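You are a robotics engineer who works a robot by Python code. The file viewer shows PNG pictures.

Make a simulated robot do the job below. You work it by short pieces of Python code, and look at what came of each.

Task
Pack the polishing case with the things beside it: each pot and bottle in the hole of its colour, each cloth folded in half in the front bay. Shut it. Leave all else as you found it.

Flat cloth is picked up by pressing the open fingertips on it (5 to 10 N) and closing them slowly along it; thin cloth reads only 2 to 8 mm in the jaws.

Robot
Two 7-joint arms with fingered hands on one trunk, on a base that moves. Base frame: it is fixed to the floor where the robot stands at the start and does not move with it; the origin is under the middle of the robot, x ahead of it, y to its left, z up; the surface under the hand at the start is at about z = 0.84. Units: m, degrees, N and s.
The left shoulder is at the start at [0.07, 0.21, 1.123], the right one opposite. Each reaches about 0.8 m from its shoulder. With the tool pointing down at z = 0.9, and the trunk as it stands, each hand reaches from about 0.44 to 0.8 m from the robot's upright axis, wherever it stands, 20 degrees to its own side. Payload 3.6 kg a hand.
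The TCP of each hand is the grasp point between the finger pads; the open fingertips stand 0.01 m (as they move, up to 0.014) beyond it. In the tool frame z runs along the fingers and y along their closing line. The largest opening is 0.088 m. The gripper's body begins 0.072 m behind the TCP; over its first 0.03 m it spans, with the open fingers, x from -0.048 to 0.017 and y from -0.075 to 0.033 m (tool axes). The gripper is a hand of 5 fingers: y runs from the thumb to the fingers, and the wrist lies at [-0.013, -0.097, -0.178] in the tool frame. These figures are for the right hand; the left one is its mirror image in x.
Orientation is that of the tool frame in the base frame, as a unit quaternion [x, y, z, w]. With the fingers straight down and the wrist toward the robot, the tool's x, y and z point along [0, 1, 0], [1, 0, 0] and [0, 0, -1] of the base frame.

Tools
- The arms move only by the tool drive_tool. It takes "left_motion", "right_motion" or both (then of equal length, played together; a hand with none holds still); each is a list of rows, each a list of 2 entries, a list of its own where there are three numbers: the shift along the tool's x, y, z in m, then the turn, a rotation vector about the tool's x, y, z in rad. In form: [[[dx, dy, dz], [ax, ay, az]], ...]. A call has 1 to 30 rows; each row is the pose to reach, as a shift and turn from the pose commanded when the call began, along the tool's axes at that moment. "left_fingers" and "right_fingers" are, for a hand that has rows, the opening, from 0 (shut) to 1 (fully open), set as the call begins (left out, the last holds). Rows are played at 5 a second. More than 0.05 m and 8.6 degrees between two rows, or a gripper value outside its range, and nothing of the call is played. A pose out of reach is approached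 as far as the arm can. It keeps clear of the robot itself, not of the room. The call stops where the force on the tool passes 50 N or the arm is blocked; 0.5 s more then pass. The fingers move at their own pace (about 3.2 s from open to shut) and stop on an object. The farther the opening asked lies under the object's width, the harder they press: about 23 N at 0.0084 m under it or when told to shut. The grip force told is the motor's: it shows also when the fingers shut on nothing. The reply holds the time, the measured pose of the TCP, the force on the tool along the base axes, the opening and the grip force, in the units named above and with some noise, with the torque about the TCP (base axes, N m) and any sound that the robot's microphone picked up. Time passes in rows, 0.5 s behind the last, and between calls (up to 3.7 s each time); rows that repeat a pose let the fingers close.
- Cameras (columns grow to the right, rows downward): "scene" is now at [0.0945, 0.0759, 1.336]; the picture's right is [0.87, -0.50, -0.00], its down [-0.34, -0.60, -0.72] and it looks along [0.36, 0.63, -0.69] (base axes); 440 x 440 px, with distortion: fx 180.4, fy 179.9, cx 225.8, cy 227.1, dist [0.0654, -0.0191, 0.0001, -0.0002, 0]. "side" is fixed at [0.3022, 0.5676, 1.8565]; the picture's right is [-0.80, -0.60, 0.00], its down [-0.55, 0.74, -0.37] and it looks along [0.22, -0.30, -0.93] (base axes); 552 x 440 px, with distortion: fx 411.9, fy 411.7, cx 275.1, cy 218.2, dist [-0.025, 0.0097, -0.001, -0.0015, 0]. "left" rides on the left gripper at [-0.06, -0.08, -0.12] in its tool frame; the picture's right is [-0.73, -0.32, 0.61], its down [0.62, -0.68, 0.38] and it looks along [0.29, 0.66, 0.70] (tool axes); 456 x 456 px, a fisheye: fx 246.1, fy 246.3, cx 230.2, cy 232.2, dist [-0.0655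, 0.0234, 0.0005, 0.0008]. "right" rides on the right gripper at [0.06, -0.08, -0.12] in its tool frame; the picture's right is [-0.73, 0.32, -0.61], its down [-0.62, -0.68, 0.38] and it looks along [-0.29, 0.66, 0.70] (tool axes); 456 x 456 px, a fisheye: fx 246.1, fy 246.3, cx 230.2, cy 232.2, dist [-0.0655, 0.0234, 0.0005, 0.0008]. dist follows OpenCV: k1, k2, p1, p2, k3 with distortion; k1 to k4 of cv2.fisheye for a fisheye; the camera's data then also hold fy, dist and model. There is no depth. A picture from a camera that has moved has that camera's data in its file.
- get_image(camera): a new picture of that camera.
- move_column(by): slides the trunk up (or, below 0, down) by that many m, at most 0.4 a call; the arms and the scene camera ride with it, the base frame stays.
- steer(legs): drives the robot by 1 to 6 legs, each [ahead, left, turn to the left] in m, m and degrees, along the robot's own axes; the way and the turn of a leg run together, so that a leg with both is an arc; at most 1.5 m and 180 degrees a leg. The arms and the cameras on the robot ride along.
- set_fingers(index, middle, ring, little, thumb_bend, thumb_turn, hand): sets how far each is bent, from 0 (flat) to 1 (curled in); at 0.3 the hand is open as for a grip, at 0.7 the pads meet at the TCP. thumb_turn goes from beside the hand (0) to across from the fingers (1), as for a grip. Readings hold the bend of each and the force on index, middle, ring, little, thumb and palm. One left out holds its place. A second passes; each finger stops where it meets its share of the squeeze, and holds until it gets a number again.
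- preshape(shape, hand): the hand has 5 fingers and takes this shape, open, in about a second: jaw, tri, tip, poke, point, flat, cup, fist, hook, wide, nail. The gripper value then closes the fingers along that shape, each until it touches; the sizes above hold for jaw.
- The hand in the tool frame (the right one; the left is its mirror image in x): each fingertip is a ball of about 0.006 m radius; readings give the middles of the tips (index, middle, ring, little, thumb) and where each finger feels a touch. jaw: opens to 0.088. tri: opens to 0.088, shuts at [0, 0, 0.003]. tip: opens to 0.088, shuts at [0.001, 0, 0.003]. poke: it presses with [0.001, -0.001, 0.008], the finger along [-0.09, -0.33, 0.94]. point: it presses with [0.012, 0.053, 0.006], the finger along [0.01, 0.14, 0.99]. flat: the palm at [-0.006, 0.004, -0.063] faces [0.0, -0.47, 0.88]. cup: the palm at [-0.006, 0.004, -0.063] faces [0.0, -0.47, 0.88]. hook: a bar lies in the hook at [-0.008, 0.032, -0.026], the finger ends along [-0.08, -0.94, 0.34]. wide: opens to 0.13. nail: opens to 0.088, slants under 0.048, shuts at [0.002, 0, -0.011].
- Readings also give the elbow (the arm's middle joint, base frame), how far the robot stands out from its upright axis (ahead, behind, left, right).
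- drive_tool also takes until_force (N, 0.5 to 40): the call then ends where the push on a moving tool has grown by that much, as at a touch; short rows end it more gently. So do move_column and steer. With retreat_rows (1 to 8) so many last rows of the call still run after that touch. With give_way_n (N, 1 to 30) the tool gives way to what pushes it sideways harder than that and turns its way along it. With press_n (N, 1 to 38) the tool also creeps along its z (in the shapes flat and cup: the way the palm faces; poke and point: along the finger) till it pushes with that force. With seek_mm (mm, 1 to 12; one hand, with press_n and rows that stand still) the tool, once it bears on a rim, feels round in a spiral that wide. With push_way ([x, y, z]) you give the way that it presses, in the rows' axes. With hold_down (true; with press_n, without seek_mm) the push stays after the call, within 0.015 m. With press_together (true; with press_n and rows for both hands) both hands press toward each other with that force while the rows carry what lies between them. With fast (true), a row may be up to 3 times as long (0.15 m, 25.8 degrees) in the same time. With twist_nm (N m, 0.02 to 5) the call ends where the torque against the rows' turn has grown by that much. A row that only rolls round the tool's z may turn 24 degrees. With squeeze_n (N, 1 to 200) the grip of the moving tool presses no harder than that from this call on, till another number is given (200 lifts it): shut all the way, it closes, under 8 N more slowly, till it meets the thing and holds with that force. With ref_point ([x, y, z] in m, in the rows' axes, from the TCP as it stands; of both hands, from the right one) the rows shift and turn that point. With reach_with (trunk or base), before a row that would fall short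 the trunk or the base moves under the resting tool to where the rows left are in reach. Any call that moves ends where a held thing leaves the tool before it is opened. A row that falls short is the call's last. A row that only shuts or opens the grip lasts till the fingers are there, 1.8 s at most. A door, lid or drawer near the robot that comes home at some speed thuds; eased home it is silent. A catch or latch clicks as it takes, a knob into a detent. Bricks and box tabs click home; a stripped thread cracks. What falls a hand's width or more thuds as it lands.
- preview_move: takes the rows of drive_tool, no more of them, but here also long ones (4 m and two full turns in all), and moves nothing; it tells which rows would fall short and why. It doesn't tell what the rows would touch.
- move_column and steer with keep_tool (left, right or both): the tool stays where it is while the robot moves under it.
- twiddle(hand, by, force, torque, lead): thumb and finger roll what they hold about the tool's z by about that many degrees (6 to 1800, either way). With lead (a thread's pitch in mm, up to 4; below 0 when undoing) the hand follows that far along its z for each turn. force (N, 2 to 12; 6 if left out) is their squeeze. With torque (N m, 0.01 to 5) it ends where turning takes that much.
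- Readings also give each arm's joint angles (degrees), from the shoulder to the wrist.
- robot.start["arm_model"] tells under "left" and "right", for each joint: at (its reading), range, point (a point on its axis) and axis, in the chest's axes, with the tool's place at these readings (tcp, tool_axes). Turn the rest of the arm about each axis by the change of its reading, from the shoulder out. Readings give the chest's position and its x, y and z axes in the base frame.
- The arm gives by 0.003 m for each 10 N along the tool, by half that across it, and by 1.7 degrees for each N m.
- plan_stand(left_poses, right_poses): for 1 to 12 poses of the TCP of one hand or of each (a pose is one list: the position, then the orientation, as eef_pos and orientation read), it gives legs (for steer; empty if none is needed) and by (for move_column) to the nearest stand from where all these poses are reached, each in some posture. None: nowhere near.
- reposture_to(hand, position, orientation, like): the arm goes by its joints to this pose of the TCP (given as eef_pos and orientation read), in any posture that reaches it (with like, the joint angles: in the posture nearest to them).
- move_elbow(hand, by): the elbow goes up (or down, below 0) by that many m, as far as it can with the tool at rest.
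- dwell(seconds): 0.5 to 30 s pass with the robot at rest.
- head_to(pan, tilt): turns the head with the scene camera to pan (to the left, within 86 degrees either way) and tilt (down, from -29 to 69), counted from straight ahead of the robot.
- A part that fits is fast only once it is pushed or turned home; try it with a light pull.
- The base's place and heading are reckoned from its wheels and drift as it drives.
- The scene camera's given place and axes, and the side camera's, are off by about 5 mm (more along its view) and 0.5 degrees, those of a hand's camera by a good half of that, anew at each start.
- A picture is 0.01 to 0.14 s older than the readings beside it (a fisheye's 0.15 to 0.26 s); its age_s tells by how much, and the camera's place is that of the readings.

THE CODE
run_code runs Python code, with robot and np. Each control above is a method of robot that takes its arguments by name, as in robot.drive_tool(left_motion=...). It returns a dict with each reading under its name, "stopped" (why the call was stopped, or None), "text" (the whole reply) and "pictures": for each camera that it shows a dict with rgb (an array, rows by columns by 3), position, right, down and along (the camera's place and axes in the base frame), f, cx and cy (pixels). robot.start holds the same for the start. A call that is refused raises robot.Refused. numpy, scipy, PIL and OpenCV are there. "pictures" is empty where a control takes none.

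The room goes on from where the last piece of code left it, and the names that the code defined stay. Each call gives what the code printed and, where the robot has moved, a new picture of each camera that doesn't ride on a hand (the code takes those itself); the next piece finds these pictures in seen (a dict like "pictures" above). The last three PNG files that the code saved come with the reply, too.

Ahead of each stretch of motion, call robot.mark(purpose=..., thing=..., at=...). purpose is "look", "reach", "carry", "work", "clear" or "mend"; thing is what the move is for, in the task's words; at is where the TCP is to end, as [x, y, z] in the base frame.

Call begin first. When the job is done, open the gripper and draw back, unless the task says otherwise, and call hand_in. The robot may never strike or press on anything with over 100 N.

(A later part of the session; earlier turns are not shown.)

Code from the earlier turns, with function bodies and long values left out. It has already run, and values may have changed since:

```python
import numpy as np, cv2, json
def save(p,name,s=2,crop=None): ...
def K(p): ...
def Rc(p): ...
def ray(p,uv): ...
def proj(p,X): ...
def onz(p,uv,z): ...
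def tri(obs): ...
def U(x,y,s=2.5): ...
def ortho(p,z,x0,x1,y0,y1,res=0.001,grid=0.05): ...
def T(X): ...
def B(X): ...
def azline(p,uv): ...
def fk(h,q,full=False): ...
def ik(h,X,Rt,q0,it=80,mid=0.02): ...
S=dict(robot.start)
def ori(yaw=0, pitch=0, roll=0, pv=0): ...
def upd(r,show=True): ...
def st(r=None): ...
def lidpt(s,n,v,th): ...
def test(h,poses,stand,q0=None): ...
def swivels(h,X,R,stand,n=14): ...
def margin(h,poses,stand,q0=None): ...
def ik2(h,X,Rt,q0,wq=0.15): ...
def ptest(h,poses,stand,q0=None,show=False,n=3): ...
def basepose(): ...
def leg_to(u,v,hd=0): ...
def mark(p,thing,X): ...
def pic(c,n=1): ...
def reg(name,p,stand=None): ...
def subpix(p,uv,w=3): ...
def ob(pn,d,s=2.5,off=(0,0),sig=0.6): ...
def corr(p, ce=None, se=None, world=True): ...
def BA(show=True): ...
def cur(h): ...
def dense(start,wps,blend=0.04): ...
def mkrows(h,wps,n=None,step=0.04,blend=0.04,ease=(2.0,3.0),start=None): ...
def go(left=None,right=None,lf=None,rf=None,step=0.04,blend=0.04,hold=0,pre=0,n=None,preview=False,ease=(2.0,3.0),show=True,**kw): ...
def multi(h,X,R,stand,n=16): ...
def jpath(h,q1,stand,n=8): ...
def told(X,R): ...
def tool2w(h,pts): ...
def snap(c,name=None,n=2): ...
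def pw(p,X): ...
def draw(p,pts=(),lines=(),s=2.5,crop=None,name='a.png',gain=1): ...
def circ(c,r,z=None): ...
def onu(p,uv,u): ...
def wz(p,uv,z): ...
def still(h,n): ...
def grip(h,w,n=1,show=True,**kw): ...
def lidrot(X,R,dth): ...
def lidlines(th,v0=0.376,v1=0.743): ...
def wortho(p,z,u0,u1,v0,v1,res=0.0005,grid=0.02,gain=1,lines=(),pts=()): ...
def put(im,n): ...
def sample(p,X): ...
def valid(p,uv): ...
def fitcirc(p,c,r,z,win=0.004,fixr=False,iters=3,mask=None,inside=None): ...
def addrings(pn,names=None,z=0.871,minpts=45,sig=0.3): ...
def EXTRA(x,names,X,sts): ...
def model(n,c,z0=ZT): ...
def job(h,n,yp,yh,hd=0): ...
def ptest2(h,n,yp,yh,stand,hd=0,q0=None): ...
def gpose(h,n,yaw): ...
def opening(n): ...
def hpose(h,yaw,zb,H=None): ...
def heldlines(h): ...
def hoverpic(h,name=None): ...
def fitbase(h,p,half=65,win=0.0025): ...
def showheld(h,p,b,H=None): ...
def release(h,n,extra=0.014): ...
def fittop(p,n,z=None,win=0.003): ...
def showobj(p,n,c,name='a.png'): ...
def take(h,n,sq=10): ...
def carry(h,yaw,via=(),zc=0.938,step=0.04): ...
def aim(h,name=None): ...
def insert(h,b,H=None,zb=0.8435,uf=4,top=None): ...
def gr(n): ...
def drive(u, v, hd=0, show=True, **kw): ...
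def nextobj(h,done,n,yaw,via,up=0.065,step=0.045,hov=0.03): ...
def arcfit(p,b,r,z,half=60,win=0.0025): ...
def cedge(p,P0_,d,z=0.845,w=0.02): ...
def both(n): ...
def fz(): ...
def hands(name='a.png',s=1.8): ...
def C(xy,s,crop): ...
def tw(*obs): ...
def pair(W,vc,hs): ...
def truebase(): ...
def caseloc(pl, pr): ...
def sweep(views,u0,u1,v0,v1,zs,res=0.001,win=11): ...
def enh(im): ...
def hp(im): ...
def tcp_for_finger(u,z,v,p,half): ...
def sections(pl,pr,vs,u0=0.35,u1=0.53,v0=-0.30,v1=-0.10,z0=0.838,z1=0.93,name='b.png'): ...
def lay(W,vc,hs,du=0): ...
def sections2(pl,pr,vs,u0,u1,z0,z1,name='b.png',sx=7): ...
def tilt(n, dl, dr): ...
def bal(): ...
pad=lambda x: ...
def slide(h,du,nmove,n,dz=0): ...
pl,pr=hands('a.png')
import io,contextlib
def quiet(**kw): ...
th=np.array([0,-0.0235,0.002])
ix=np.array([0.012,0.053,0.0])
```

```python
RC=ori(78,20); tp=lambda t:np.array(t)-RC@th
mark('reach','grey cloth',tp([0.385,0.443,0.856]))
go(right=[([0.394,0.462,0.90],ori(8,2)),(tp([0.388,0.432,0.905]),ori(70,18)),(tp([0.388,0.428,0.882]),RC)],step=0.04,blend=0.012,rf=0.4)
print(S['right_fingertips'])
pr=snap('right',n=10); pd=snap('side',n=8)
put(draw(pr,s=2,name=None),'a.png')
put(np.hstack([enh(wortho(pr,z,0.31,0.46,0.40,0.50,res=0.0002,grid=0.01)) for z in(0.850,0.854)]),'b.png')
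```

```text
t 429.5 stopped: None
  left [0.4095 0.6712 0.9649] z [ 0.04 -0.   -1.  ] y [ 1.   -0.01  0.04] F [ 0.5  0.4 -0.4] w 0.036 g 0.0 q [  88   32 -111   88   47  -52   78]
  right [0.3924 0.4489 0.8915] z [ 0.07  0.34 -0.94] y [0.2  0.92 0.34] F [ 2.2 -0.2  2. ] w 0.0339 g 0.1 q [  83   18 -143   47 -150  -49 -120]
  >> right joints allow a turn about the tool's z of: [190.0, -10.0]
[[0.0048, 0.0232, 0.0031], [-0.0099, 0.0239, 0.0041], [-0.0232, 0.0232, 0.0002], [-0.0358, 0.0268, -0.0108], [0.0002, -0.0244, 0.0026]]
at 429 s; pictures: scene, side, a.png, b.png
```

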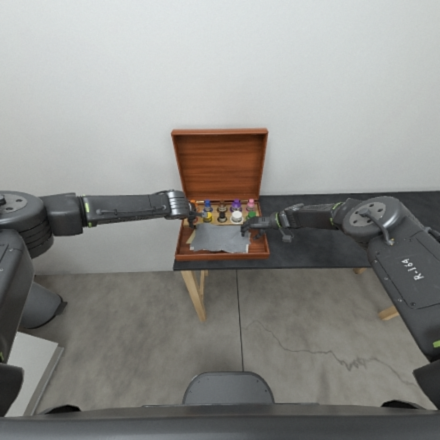

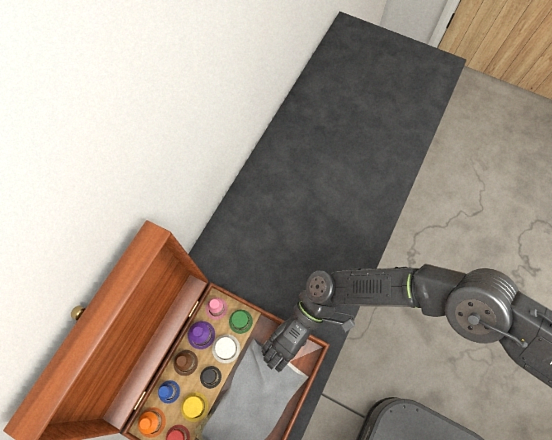

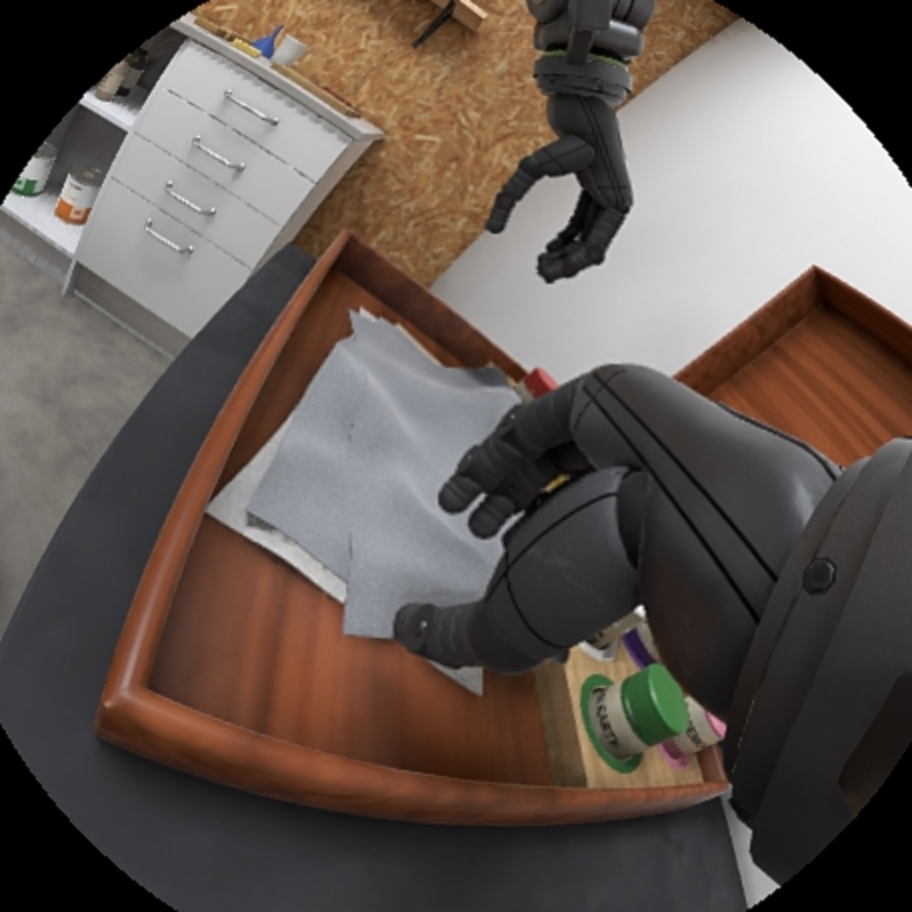

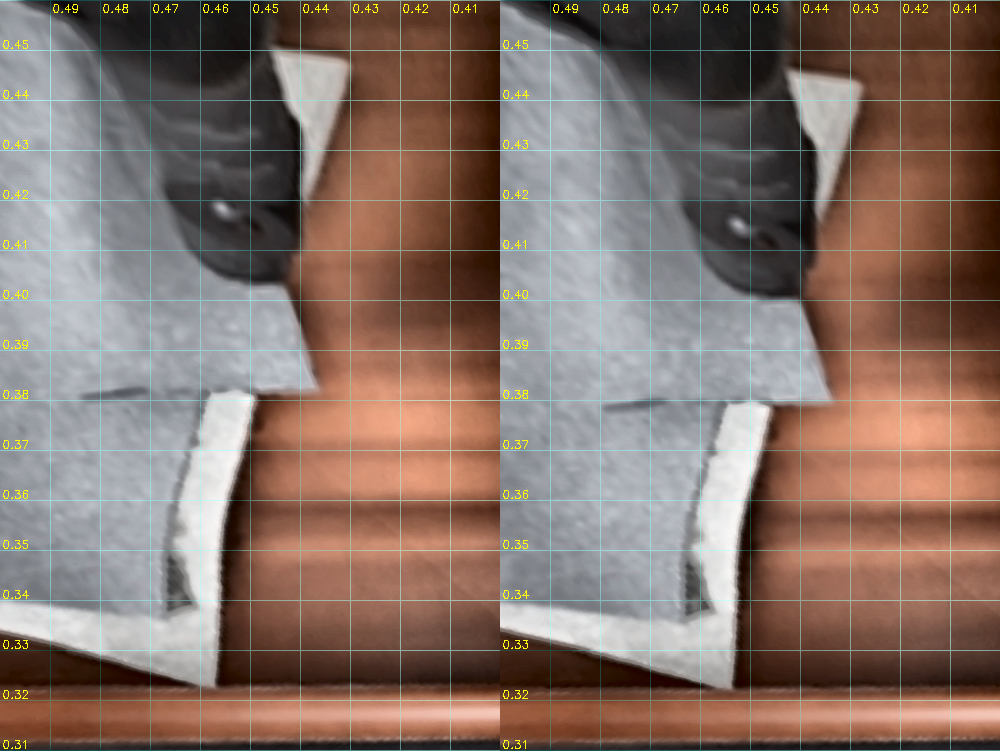

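```python
th=np.array([0.0,-0.0238,0.0024]); tp=lambda t:np.array(t)-RC@th
go(right=[(tp([0.3855,0.4405,0.868]),RC),(tp([0.3855,0.4408,0.8575]),RC)],step=0.008,blend=0.005,show=False)
thumb=lambda:cur('right')[0]+cur('right')[1]@np.array(S['right_fingertips'][4])
F0=T(S['right_wrist_force']); print(thumb(),F0)
pw_=[float(a) for a in cur('right')[1].T@np.array([0,0,-1.])]
upd(robot.drive_tool(**still('right',7),press_n=float(F0[2]+2.5),push_way=pw_),False); print(thumb(),T(S['right_wrist_force']))
pr=snap('right',n=10)
put(draw(pr,s=5,crop=(110,200,270,350),name=None),'a.png')
```

```text
[0.3858 0.4402 0.8572] [ 1.4864 -0.8429  1.9   ]
[0.3854 0.4401 0.8567] [ 1.5647 -0.3491  5.4   ]
at 433 s; pictures: scene, side, a.png
```

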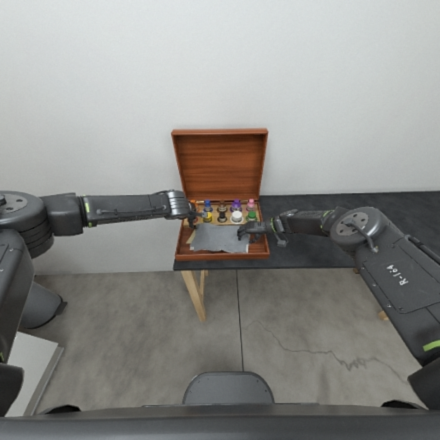

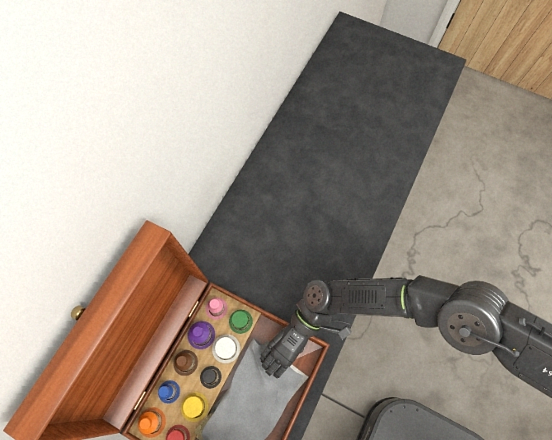

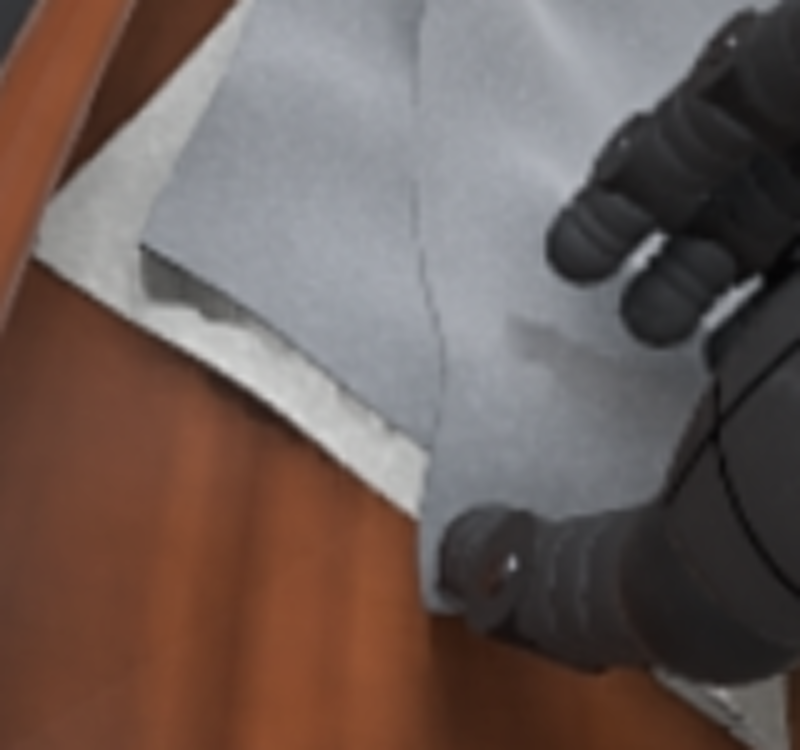

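```python
X,R=cur('right'); mark('work','grey cloth',X+[-0.045,0.008,0])
go(right=[(X+[-0.022,0.0005,0],R)],n=6,ease=(1,1),show=False); print(thumb(),T(S['right_wrist_force']))
pl,pr=hands('a.png')
put(enh(wortho(pr,0.852,0.31,0.48,0.40,0.56,res=0.0002,grid=0.01)),'b.png')
```

```text
[0.3638 0.4398 0.8563] [ 3.0149 -0.7813  3.9   ]
at 435 s; pictures: scene, side, a.png, b.png
```

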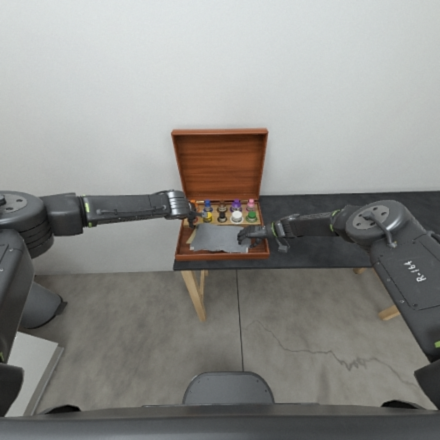

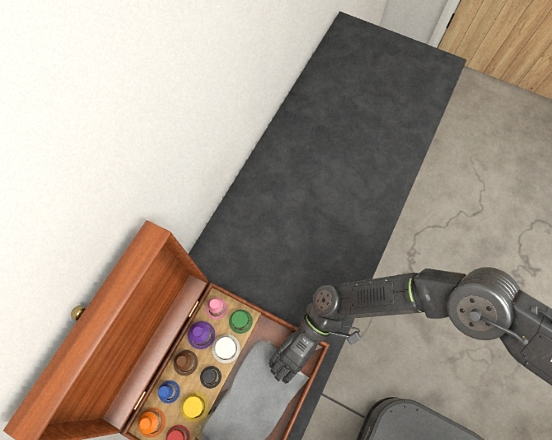

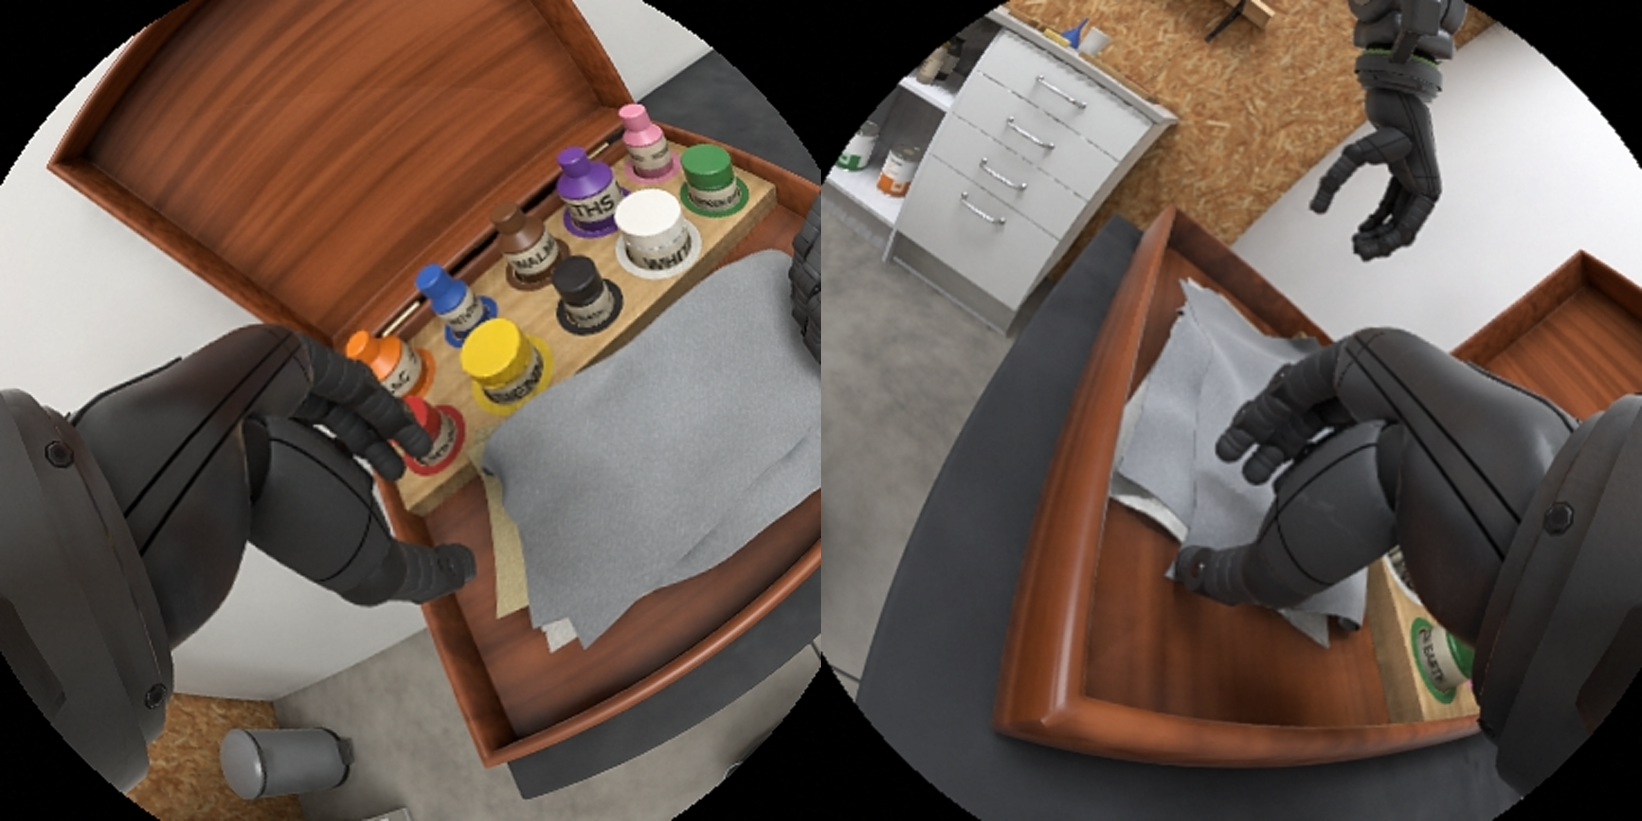

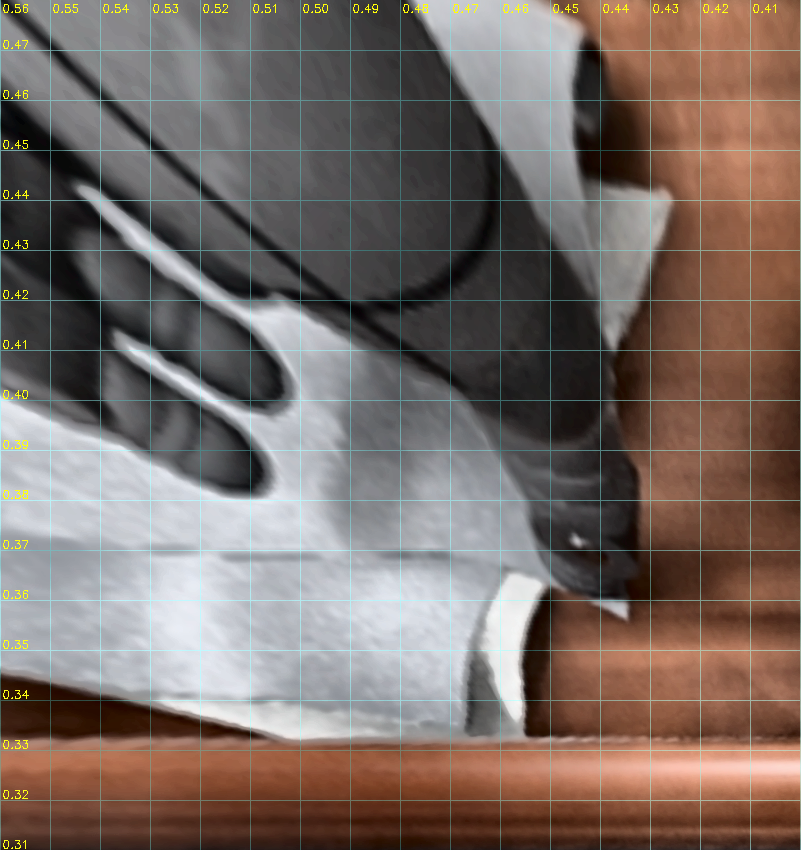

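```python
print(cur('right')); print(cur('left')); print(thumb())
hands('a.png')
```

```text
(array([0.3684, 0.462 , 0.867 ]), array([[-0.9774,  0.1981,  0.074 ],
       [ 0.2115,  0.919 ,  0.3327],
       [-0.0021,  0.3408, -0.9401]]))
(array([0.4095, 0.6713, 0.9649]), array([[ 0.0058,  0.9992,  0.0397],
       [ 1.    , -0.0058, -0.0004],
       [-0.0001,  0.0397, -0.9992]]))
[0.3638 0.4398 0.8563]
at 435 s; pictures: a.png
```

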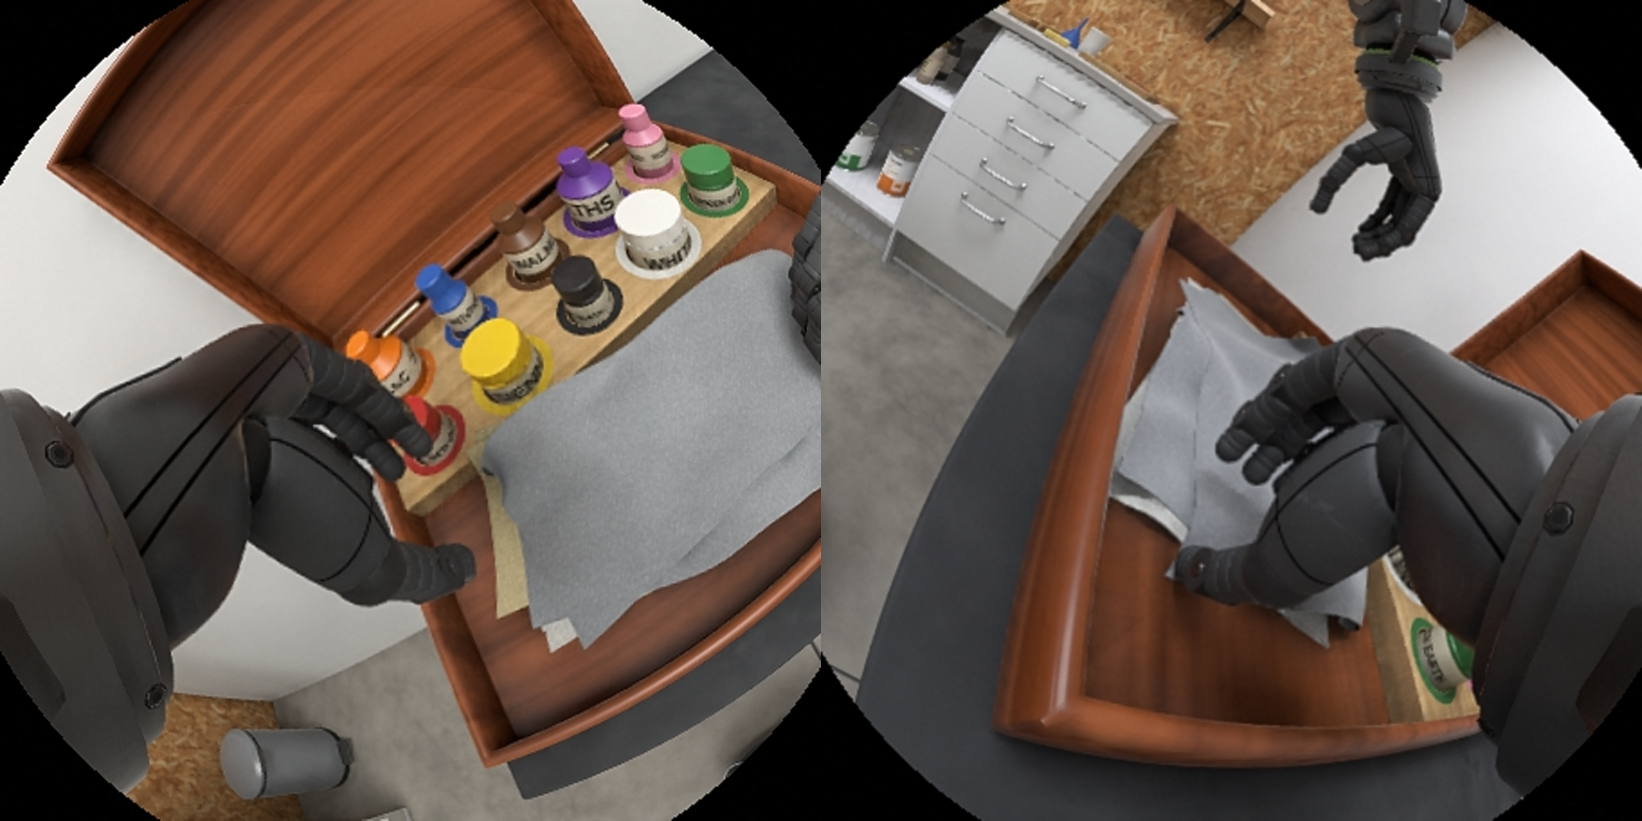

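```python
pr=snap('right'); pl=snap('left'); ps=snap('scene'); pd=snap('side')
im1=wortho(pr,0.853,0.30,0.50,0.38,0.58,res=0.00025)
im2=wortho(pl,0.865,0.30,0.52,0.45,0.76,res=0.00035)
put(im1,'a.png'); put(im2,'b.png')
print(S['right_force'] if 'right_force' in S else [k for k in S])
```

```text
['stopped', 'text', 't', 'left_eef_pos', 'left_orientation', 'left_wrist_force', 'left_moment', 'left_gripper_width', 'left_finger_force', 'left_shape', 'left_bend', 'left_finger forces', 'left_fingertips', 'left_joint angles', 'left_elbow', 'right_eef_pos', 'right_orientation', 'right_wrist_force', 'right_moment', 'right_gripper_width', 'right_finger_force', 'right_shape', 'right_bend', 'right_finger forces', 'right_fingertips', 'right_joint angles', 'right_elbow', 'trunk travel left (down, up)', 'robot x, y, heading', 'stands out', 'chest position', 'chest axes', 'head pan, tilt', 'pictures', 'arm_model', "right joints allow a turn about the tool's z of", 'left_mean force', 'right_mean force', 'right_touch', "left joints allow a turn about the tool's z of", 'left_touch', 'stopped in row 10 (left hand)', 'stopped in row 9 (right hand)', 'stopped in row 11 (right hand)', 'stopped in row 8 (left hand)', 'stopped in row 9 (left hand)', 'stopped in row 8 (right hand)', 'stopped in row 7 (right hand)', 'stopped in row 11 (left hand)', 'stopped in row 4 (left hand)', 'stopped in row 6 (left hand)']
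at 435 s; pictures: a.png, b.png
```

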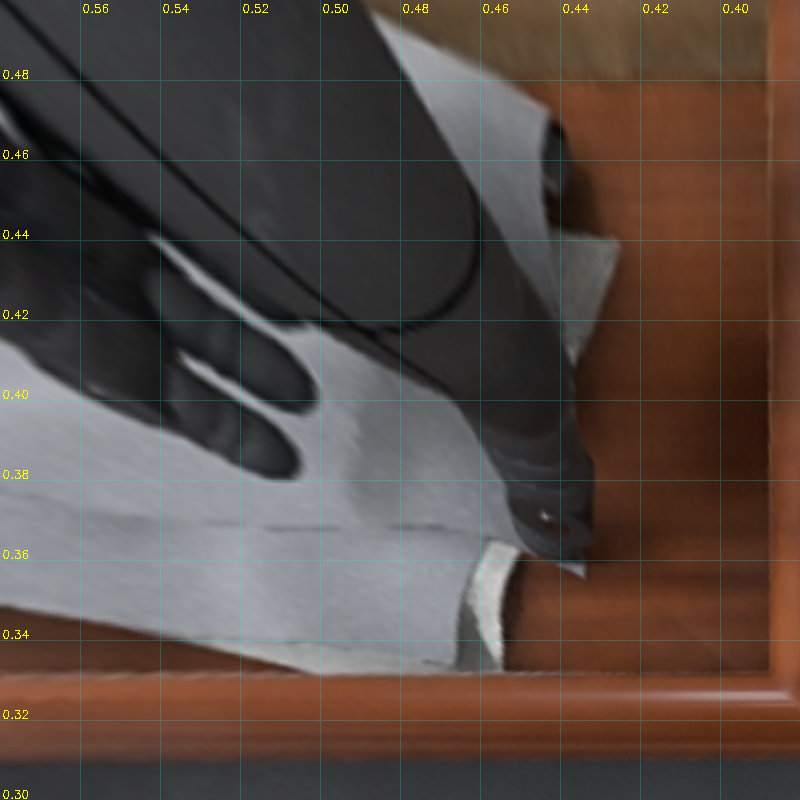

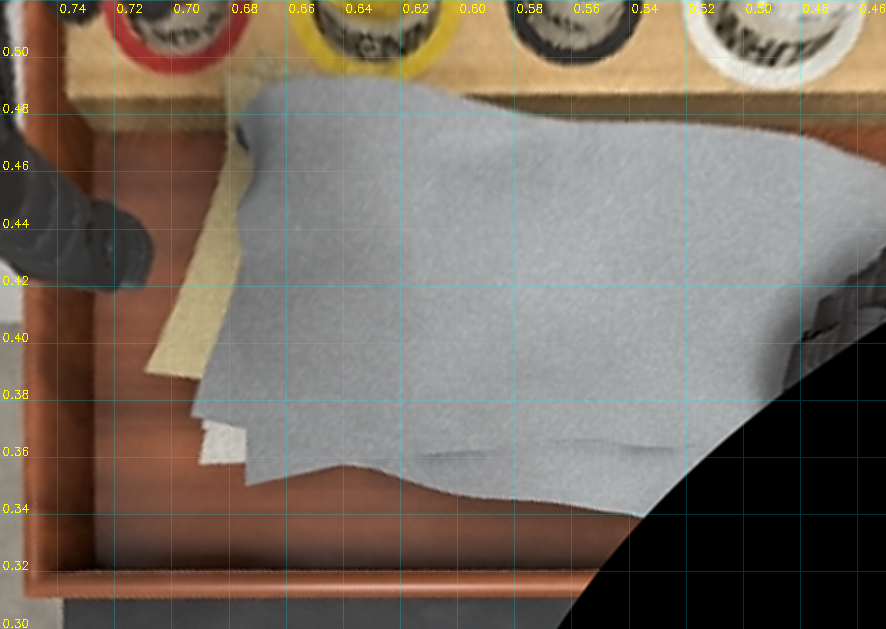

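```python
X0,R0_=cur('right'); t0=thumb()
print('F',T(S['right_wrist_force']), S['right_finger forces'])
d=np.array([0.3435-t0[0],0.4455-t0[1],0])
Xc=told if False else None
mark('work','grey cloth',X0+d)
# rows as pure shift from the commanded pose, in tool axes
n=6
rows=[[list(map(float,R0_.T@(d*(0.5-0.5*np.cos(np.pi*(i+1)/n))))),[0,0,0]] for i in range(n)]
r=upd(robot.drive_tool(right_motion=rows,until_force=6))
print(thumb(), S['right_finger forces'])
pr=snap('right'); pl=snap('left')
put(wortho(pr,0.853,0.30,0.50,0.38,0.58,res=0.00025),'a.png'); put(wortho(pl,0.865,0.30,0.52,0.45,0.76,res=0.00035),'b.png')
```

```text
F [ 3.0149 -0.7813  3.9   ] [0.0, 0.0, 0.0, 0.0, 0.1, 0.1]
t 436.2 stopped: None
  left [0.4095 0.6712 0.9649] z [ 0.04 -0.   -1.  ] y [ 1.   -0.01  0.04] F [ 0.6  0.4 -0.3] w 0.036 g 0.0 q [  88   32 -111   88   47  -52   78]
  right [0.3483 0.4675 0.867 ] z [ 0.07  0.33 -0.94] y [0.2  0.92 0.34] F [2.  0.3 4. ] w 0.0345 g 0.0 q [  83   22 -140   62 -149  -37 -128]
  >> right joints allow a turn about the tool's z of: [210.0, -40.0]
[0.3436 0.4458 0.8559] [0.0, 0.0, 0.0, 0.0, 0.0, 0.1]
at 436 s; pictures: scene, side, a.png, b.png
```

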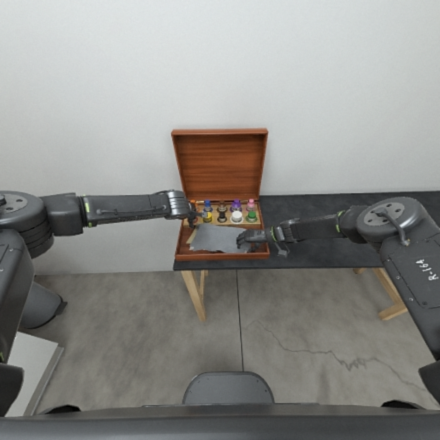

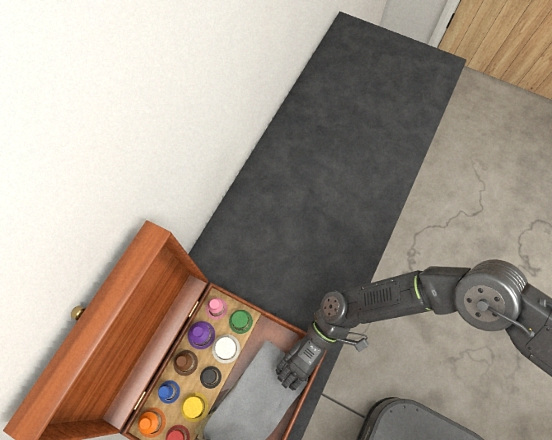

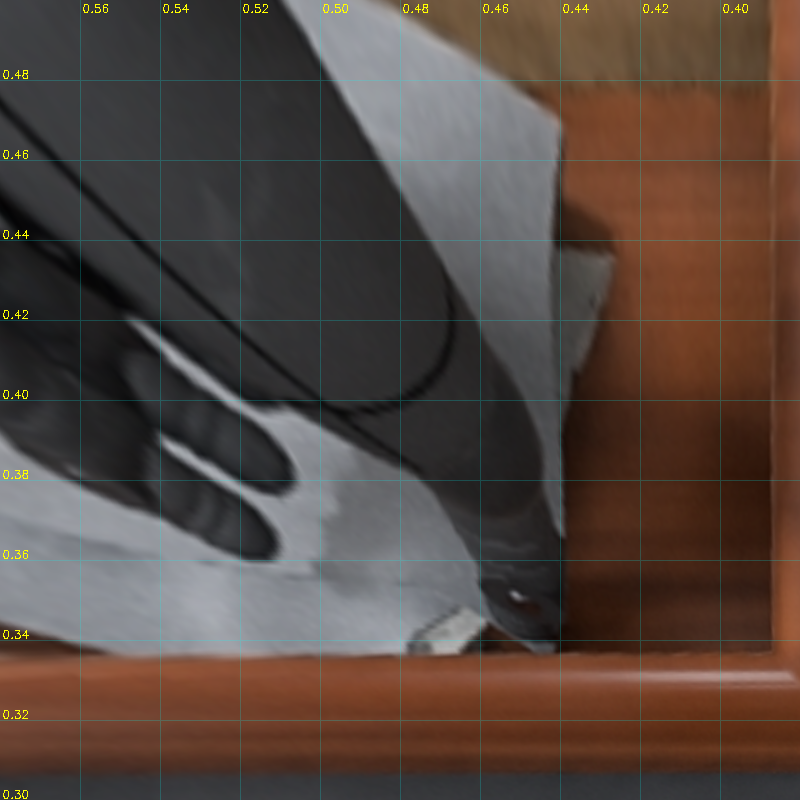

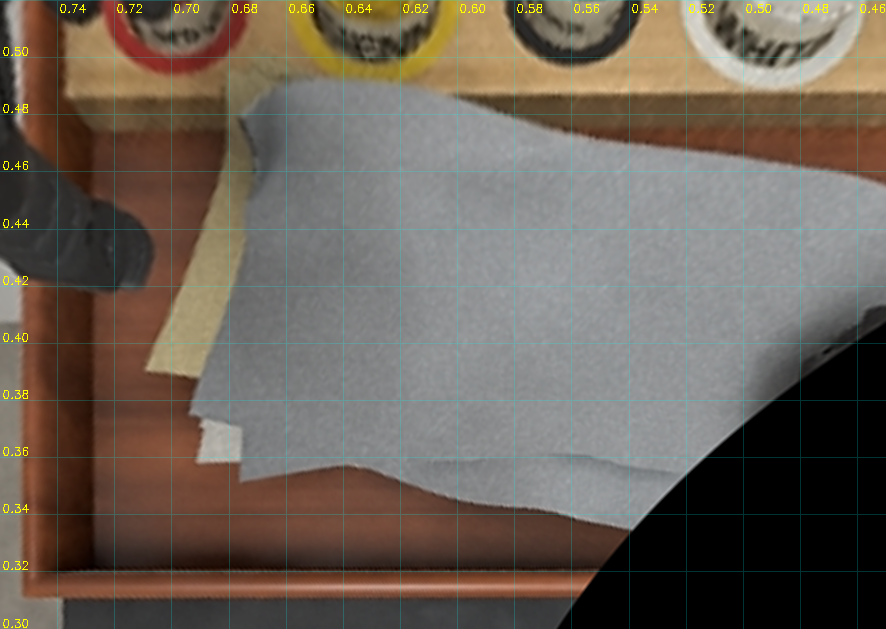

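```python
X0,R0_=cur('right')
Xa=X0+[0.004,0,0.05]; Xb=np.array([0.365,0.455,0.985])
print(quiet(right=[(Xa,R0_),(Xb,ori(65,10))],step=0.03,blend=0.02))
mark('clear','grey cloth',Xb)
r=go(right=[(Xa,R0_),(Xb,ori(65,10))],step=0.03,blend=0.02,until_force=8)
pl,pr=hands('a.png')
put(np.hstack([wortho(pl,0.865,0.30,0.52,0.38,0.76,res=0.0004),wortho(pr,0.86,0.30,0.52,0.38,0.76,res=0.0004)]),'b.png')
```

```text
every row is in reach
t 441.7 stopped: None
  left [0.4097 0.6713 0.9648] z [ 0.04 -0.   -1.  ] y [ 1.   -0.01  0.04] F [ 0.4  0.5 -0.3] w 0.036 g 0.1 q [  88   32 -111   88   47  -52   78]
  right [0.3643 0.4553 0.9849] z [ 0.07  0.16 -0.98] y [0.42 0.89 0.18] F [ 1.1 -0.2  0.5] w 0.0351 g 0.1 q [ 109   24 -148   85 -154  -19 -104]
  >> right joints allow a turn about the tool's z of: [170.0, -10.0]
at 442 s; pictures: scene, side, a.png, b.png
```

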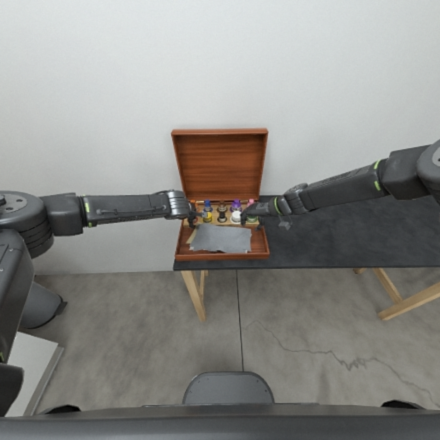

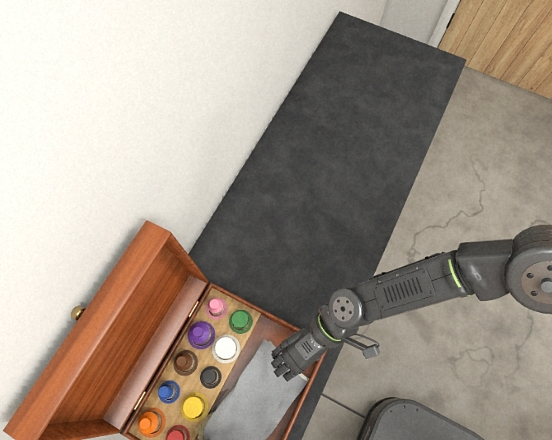

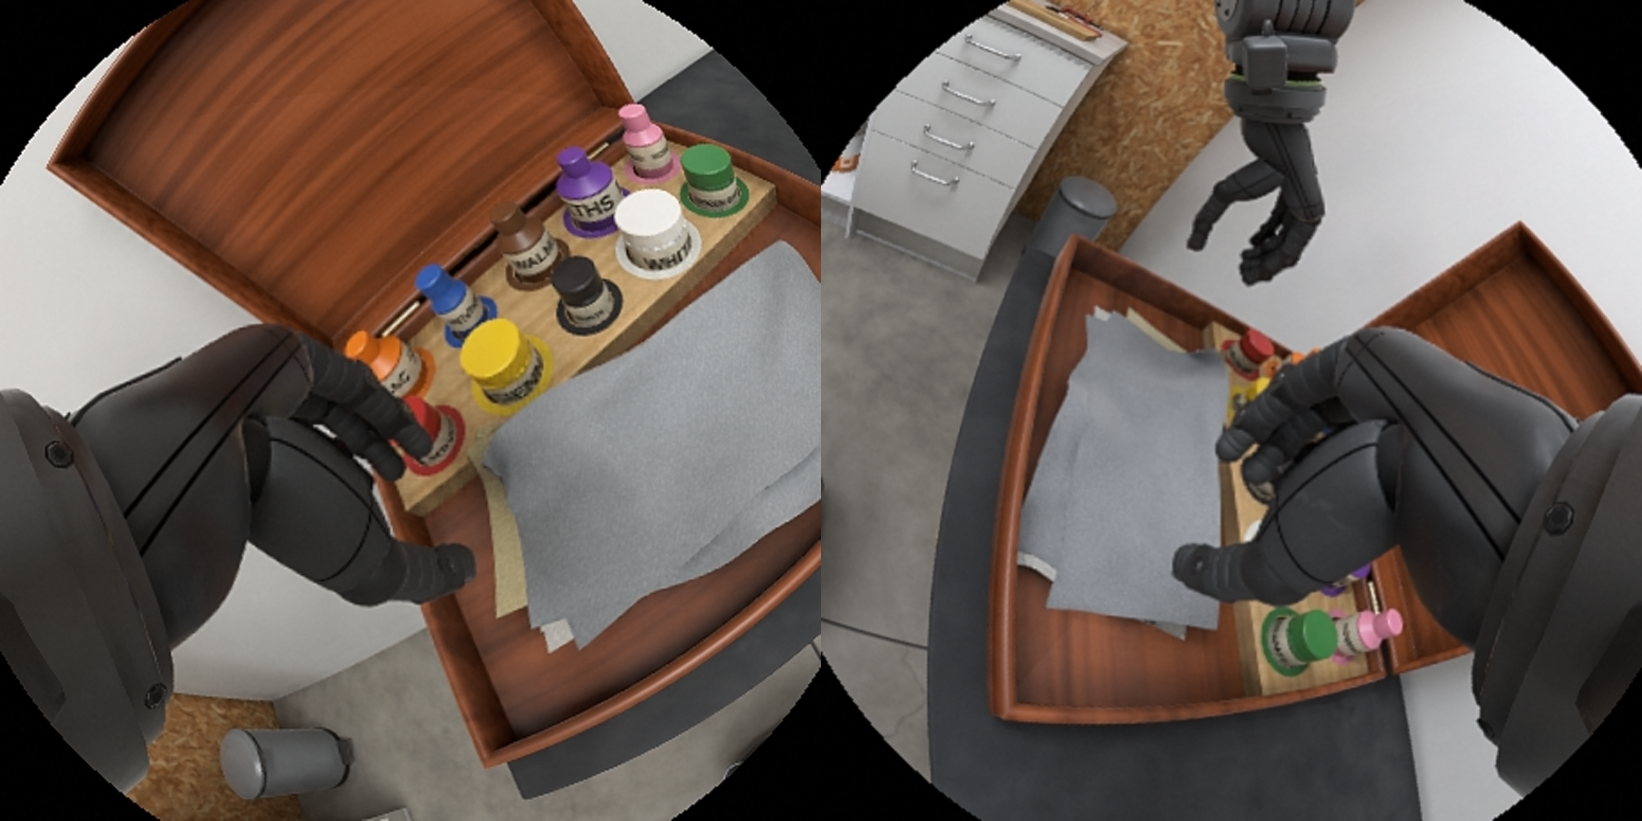

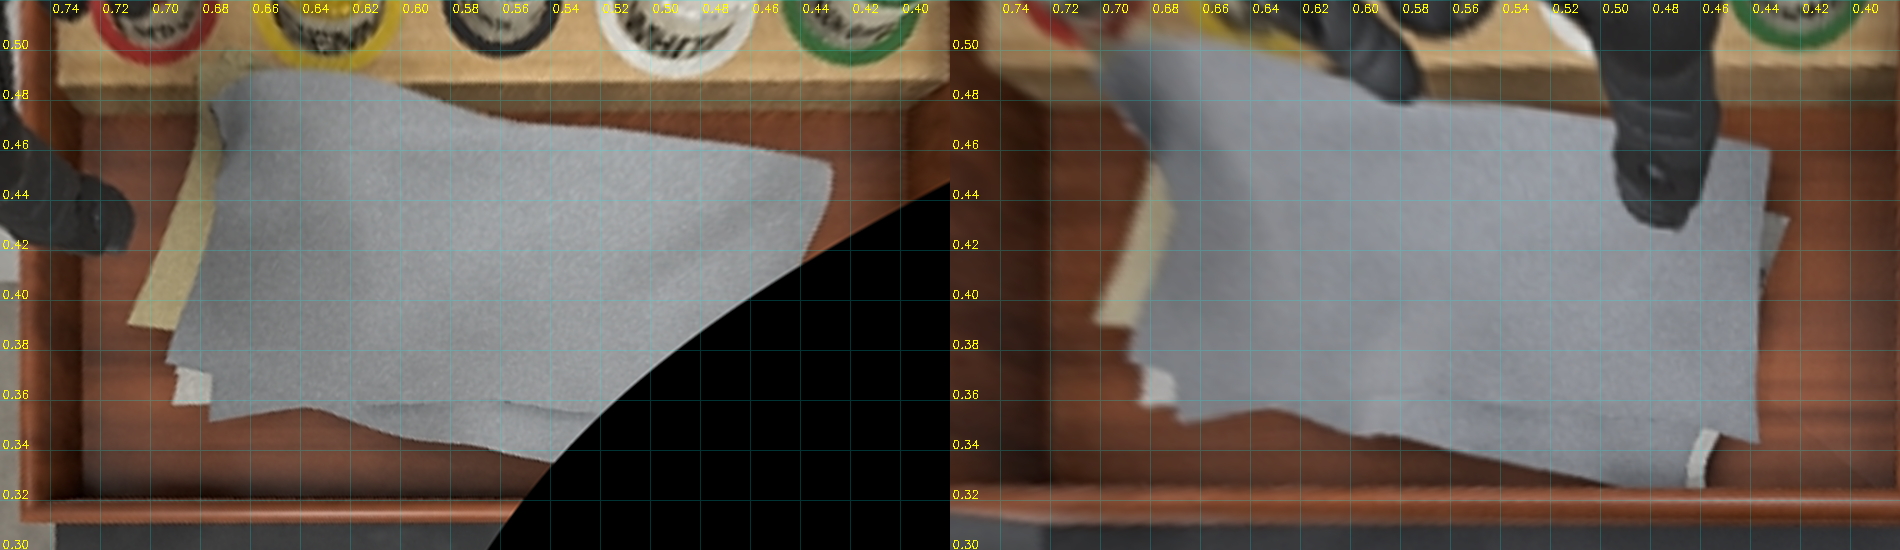

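```python
pl=snap('left',n=4); pr=snap('right',n=4); pd=snap('side',n=4)
def zoom(p,x0,y0,x1,y1,s,g=1):
    im=np.asarray(p['rgb'])[y0:y1,x0:x1]; im=cv2.resize(im,None,fx=s,fy=s,interpolation=cv2.INTER_CUBIC)
    if g!=1: im=np.clip(255*(im/255.)**(1/g),0,255).astype(np.uint8)
    return im
put(zoom(pl,230,190,350,380,6),'a.png'); put(zoom(pr,95,150,255,370,5),'b.png'); put(zoom(pd,170,320,330,440,7),'c.png')
```

```text
at 442 s; pictures: a.png, b.png, c.png
```

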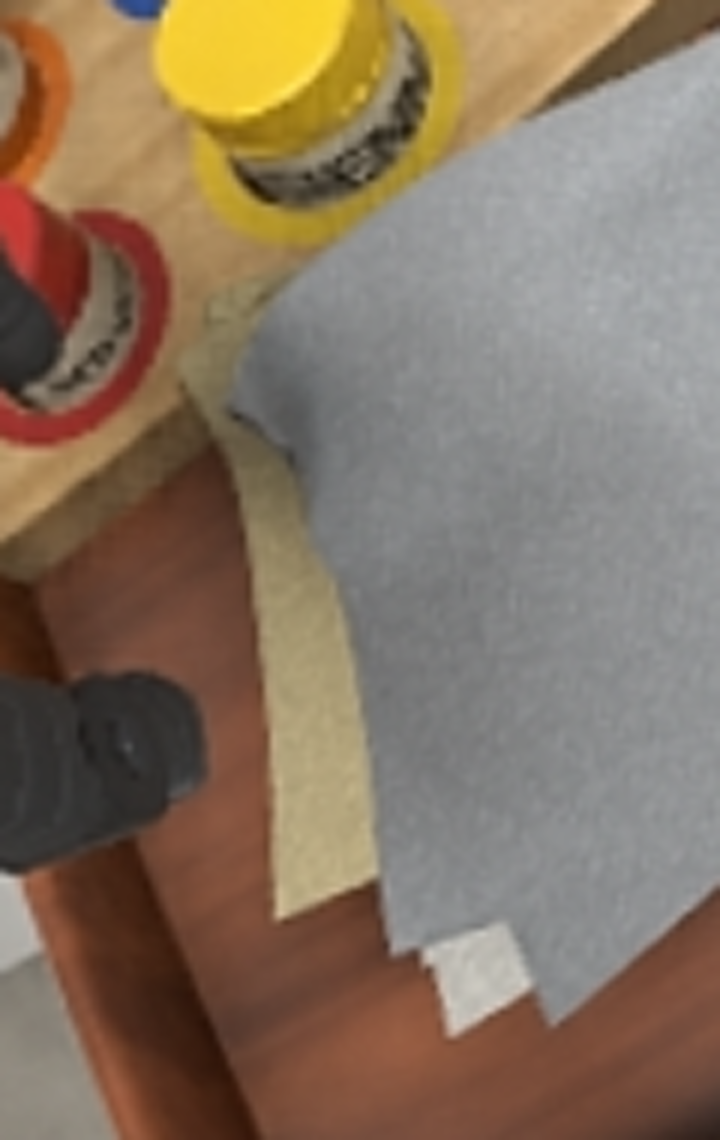

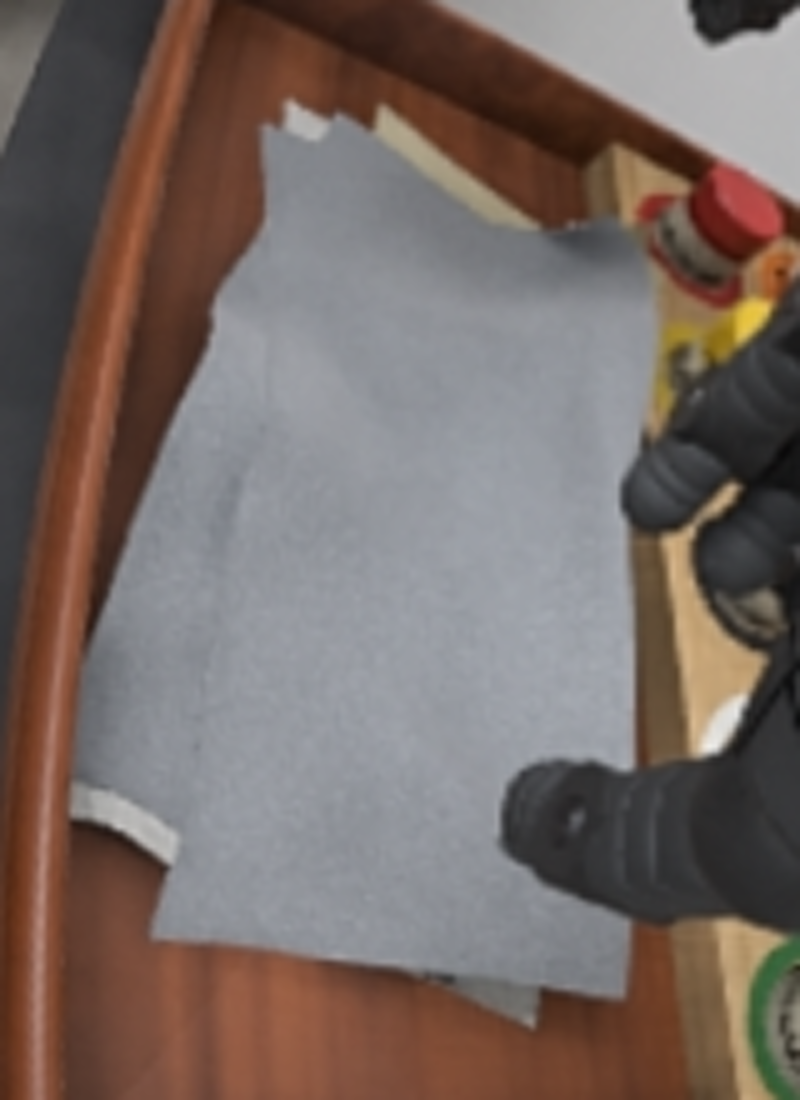

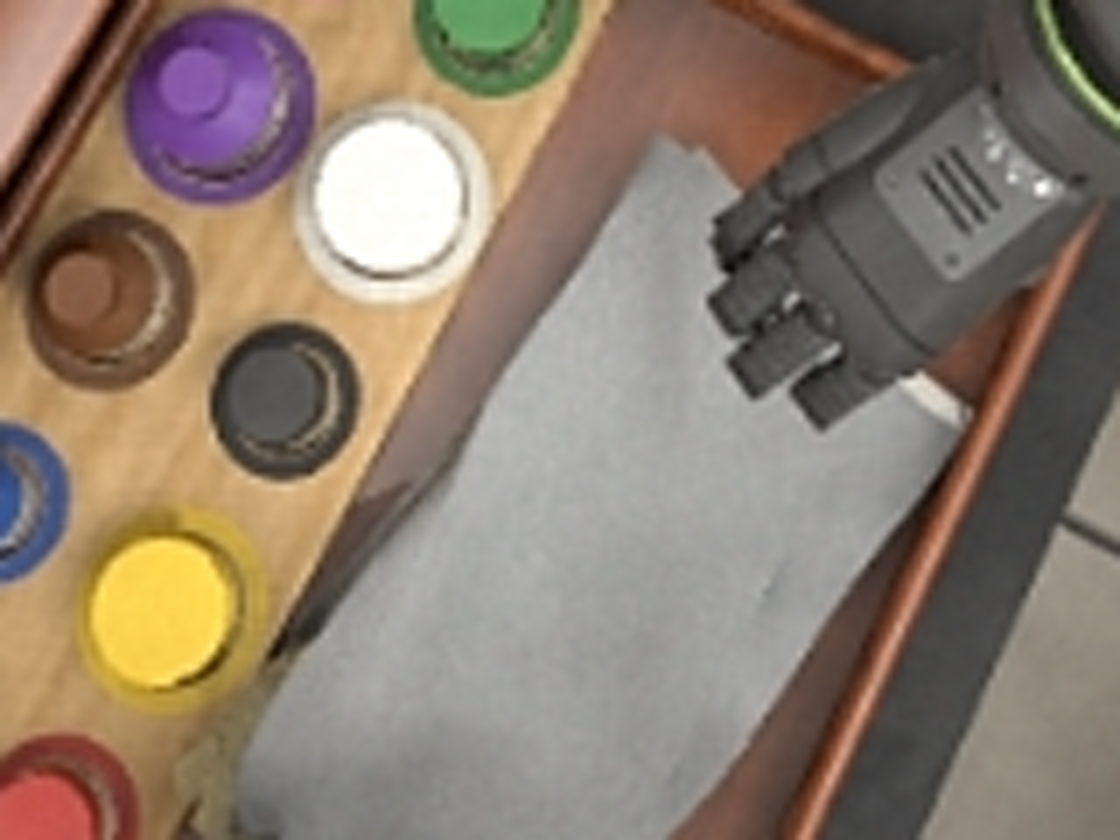

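```python
cl=np.array([230,190]); cr=np.array([95,150]); cd=np.array([170,320])
Lp=lambda x,y:C((x,y),6,cl); Rp=lambda x,y:C((x,y),5,cr); Dp=lambda x,y:C((x,y),7,cd)
for nm,a,b in [('grey top L',(554,1027),(262,124)),('grey low L',(393,955),(337,112)),('white L',(451,1038),(286,99)),('yellow L',(277,920),(378,102))]:
    print(nm,tw((pl,Lp(*a)),(pr,Rp(*b))))
print('yellow fold end',tw((pl,Lp(207,305)),(pd,Dp(176,765))))
print('grey top R',wz(pr,Rp(152,939),0.853), 'grey low R',tw((pr,Rp(72,783)),(pd,Dp(968,432))), wz(pd,Dp(968,432),0.865))
print('grey fold R',tw((pr,Rp(627,998)),(pd,Dp(660,133))))
print('white fold R',tw((pr,Rp(535,1027)),(pd,Dp(703,148))))
print('yellow on rack', wz(pd,Dp(176,765),0.873), wz(pd,Dp(270,665),0.87), 'rack edge',wz(pd,Dp(350,510),0.869), wz(pd,Dp(560,85),0.869))
print('grey fold L side', wz(pd,Dp(240,775),0.885))
put(wortho(pd,0.868,0.30,0.54,0.38,0.76,res=0.0003),'a.png')
```

```text
grey top L (array([0.3538, 0.6801, 0.8502]), [0.0009, 0.0009])
grey low L (array([0.3785, 0.6982, 0.8525]), [0.0007, 0.0007])
white L (array([0.3607, 0.6963, 0.8502]), [0.0006, 0.0006])
yellow L (array([0.3949, 0.7154, 0.8505]), [0.0002, 0.0002])
yellow fold end (array([0.4929, 0.6664, 0.8743]), [0.001, 0.001])
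grey top R [0.3454 0.4378 0.853 ] grey low R (array([0.3224, 0.4662, 0.8629]), [0.0028, 0.0028]) [0.3204 0.4681 0.865 ]
grey fold R (array([0.4514, 0.4313, 0.8711]), [0.0011, 0.0011])
white fold R (array([0.4377, 0.427 , 0.853 ]), [0.0016, 0.0016])
yellow on rack [0.4932 0.6656 0.873 ] [0.4825 0.6288 0.87  ] rack edge [0.4832 0.579  0.869 ] [0.4878 0.4339 0.869 ]
grey fold L side [0.4735 0.6571 0.885 ]
at 442 s; pictures: a.png
```

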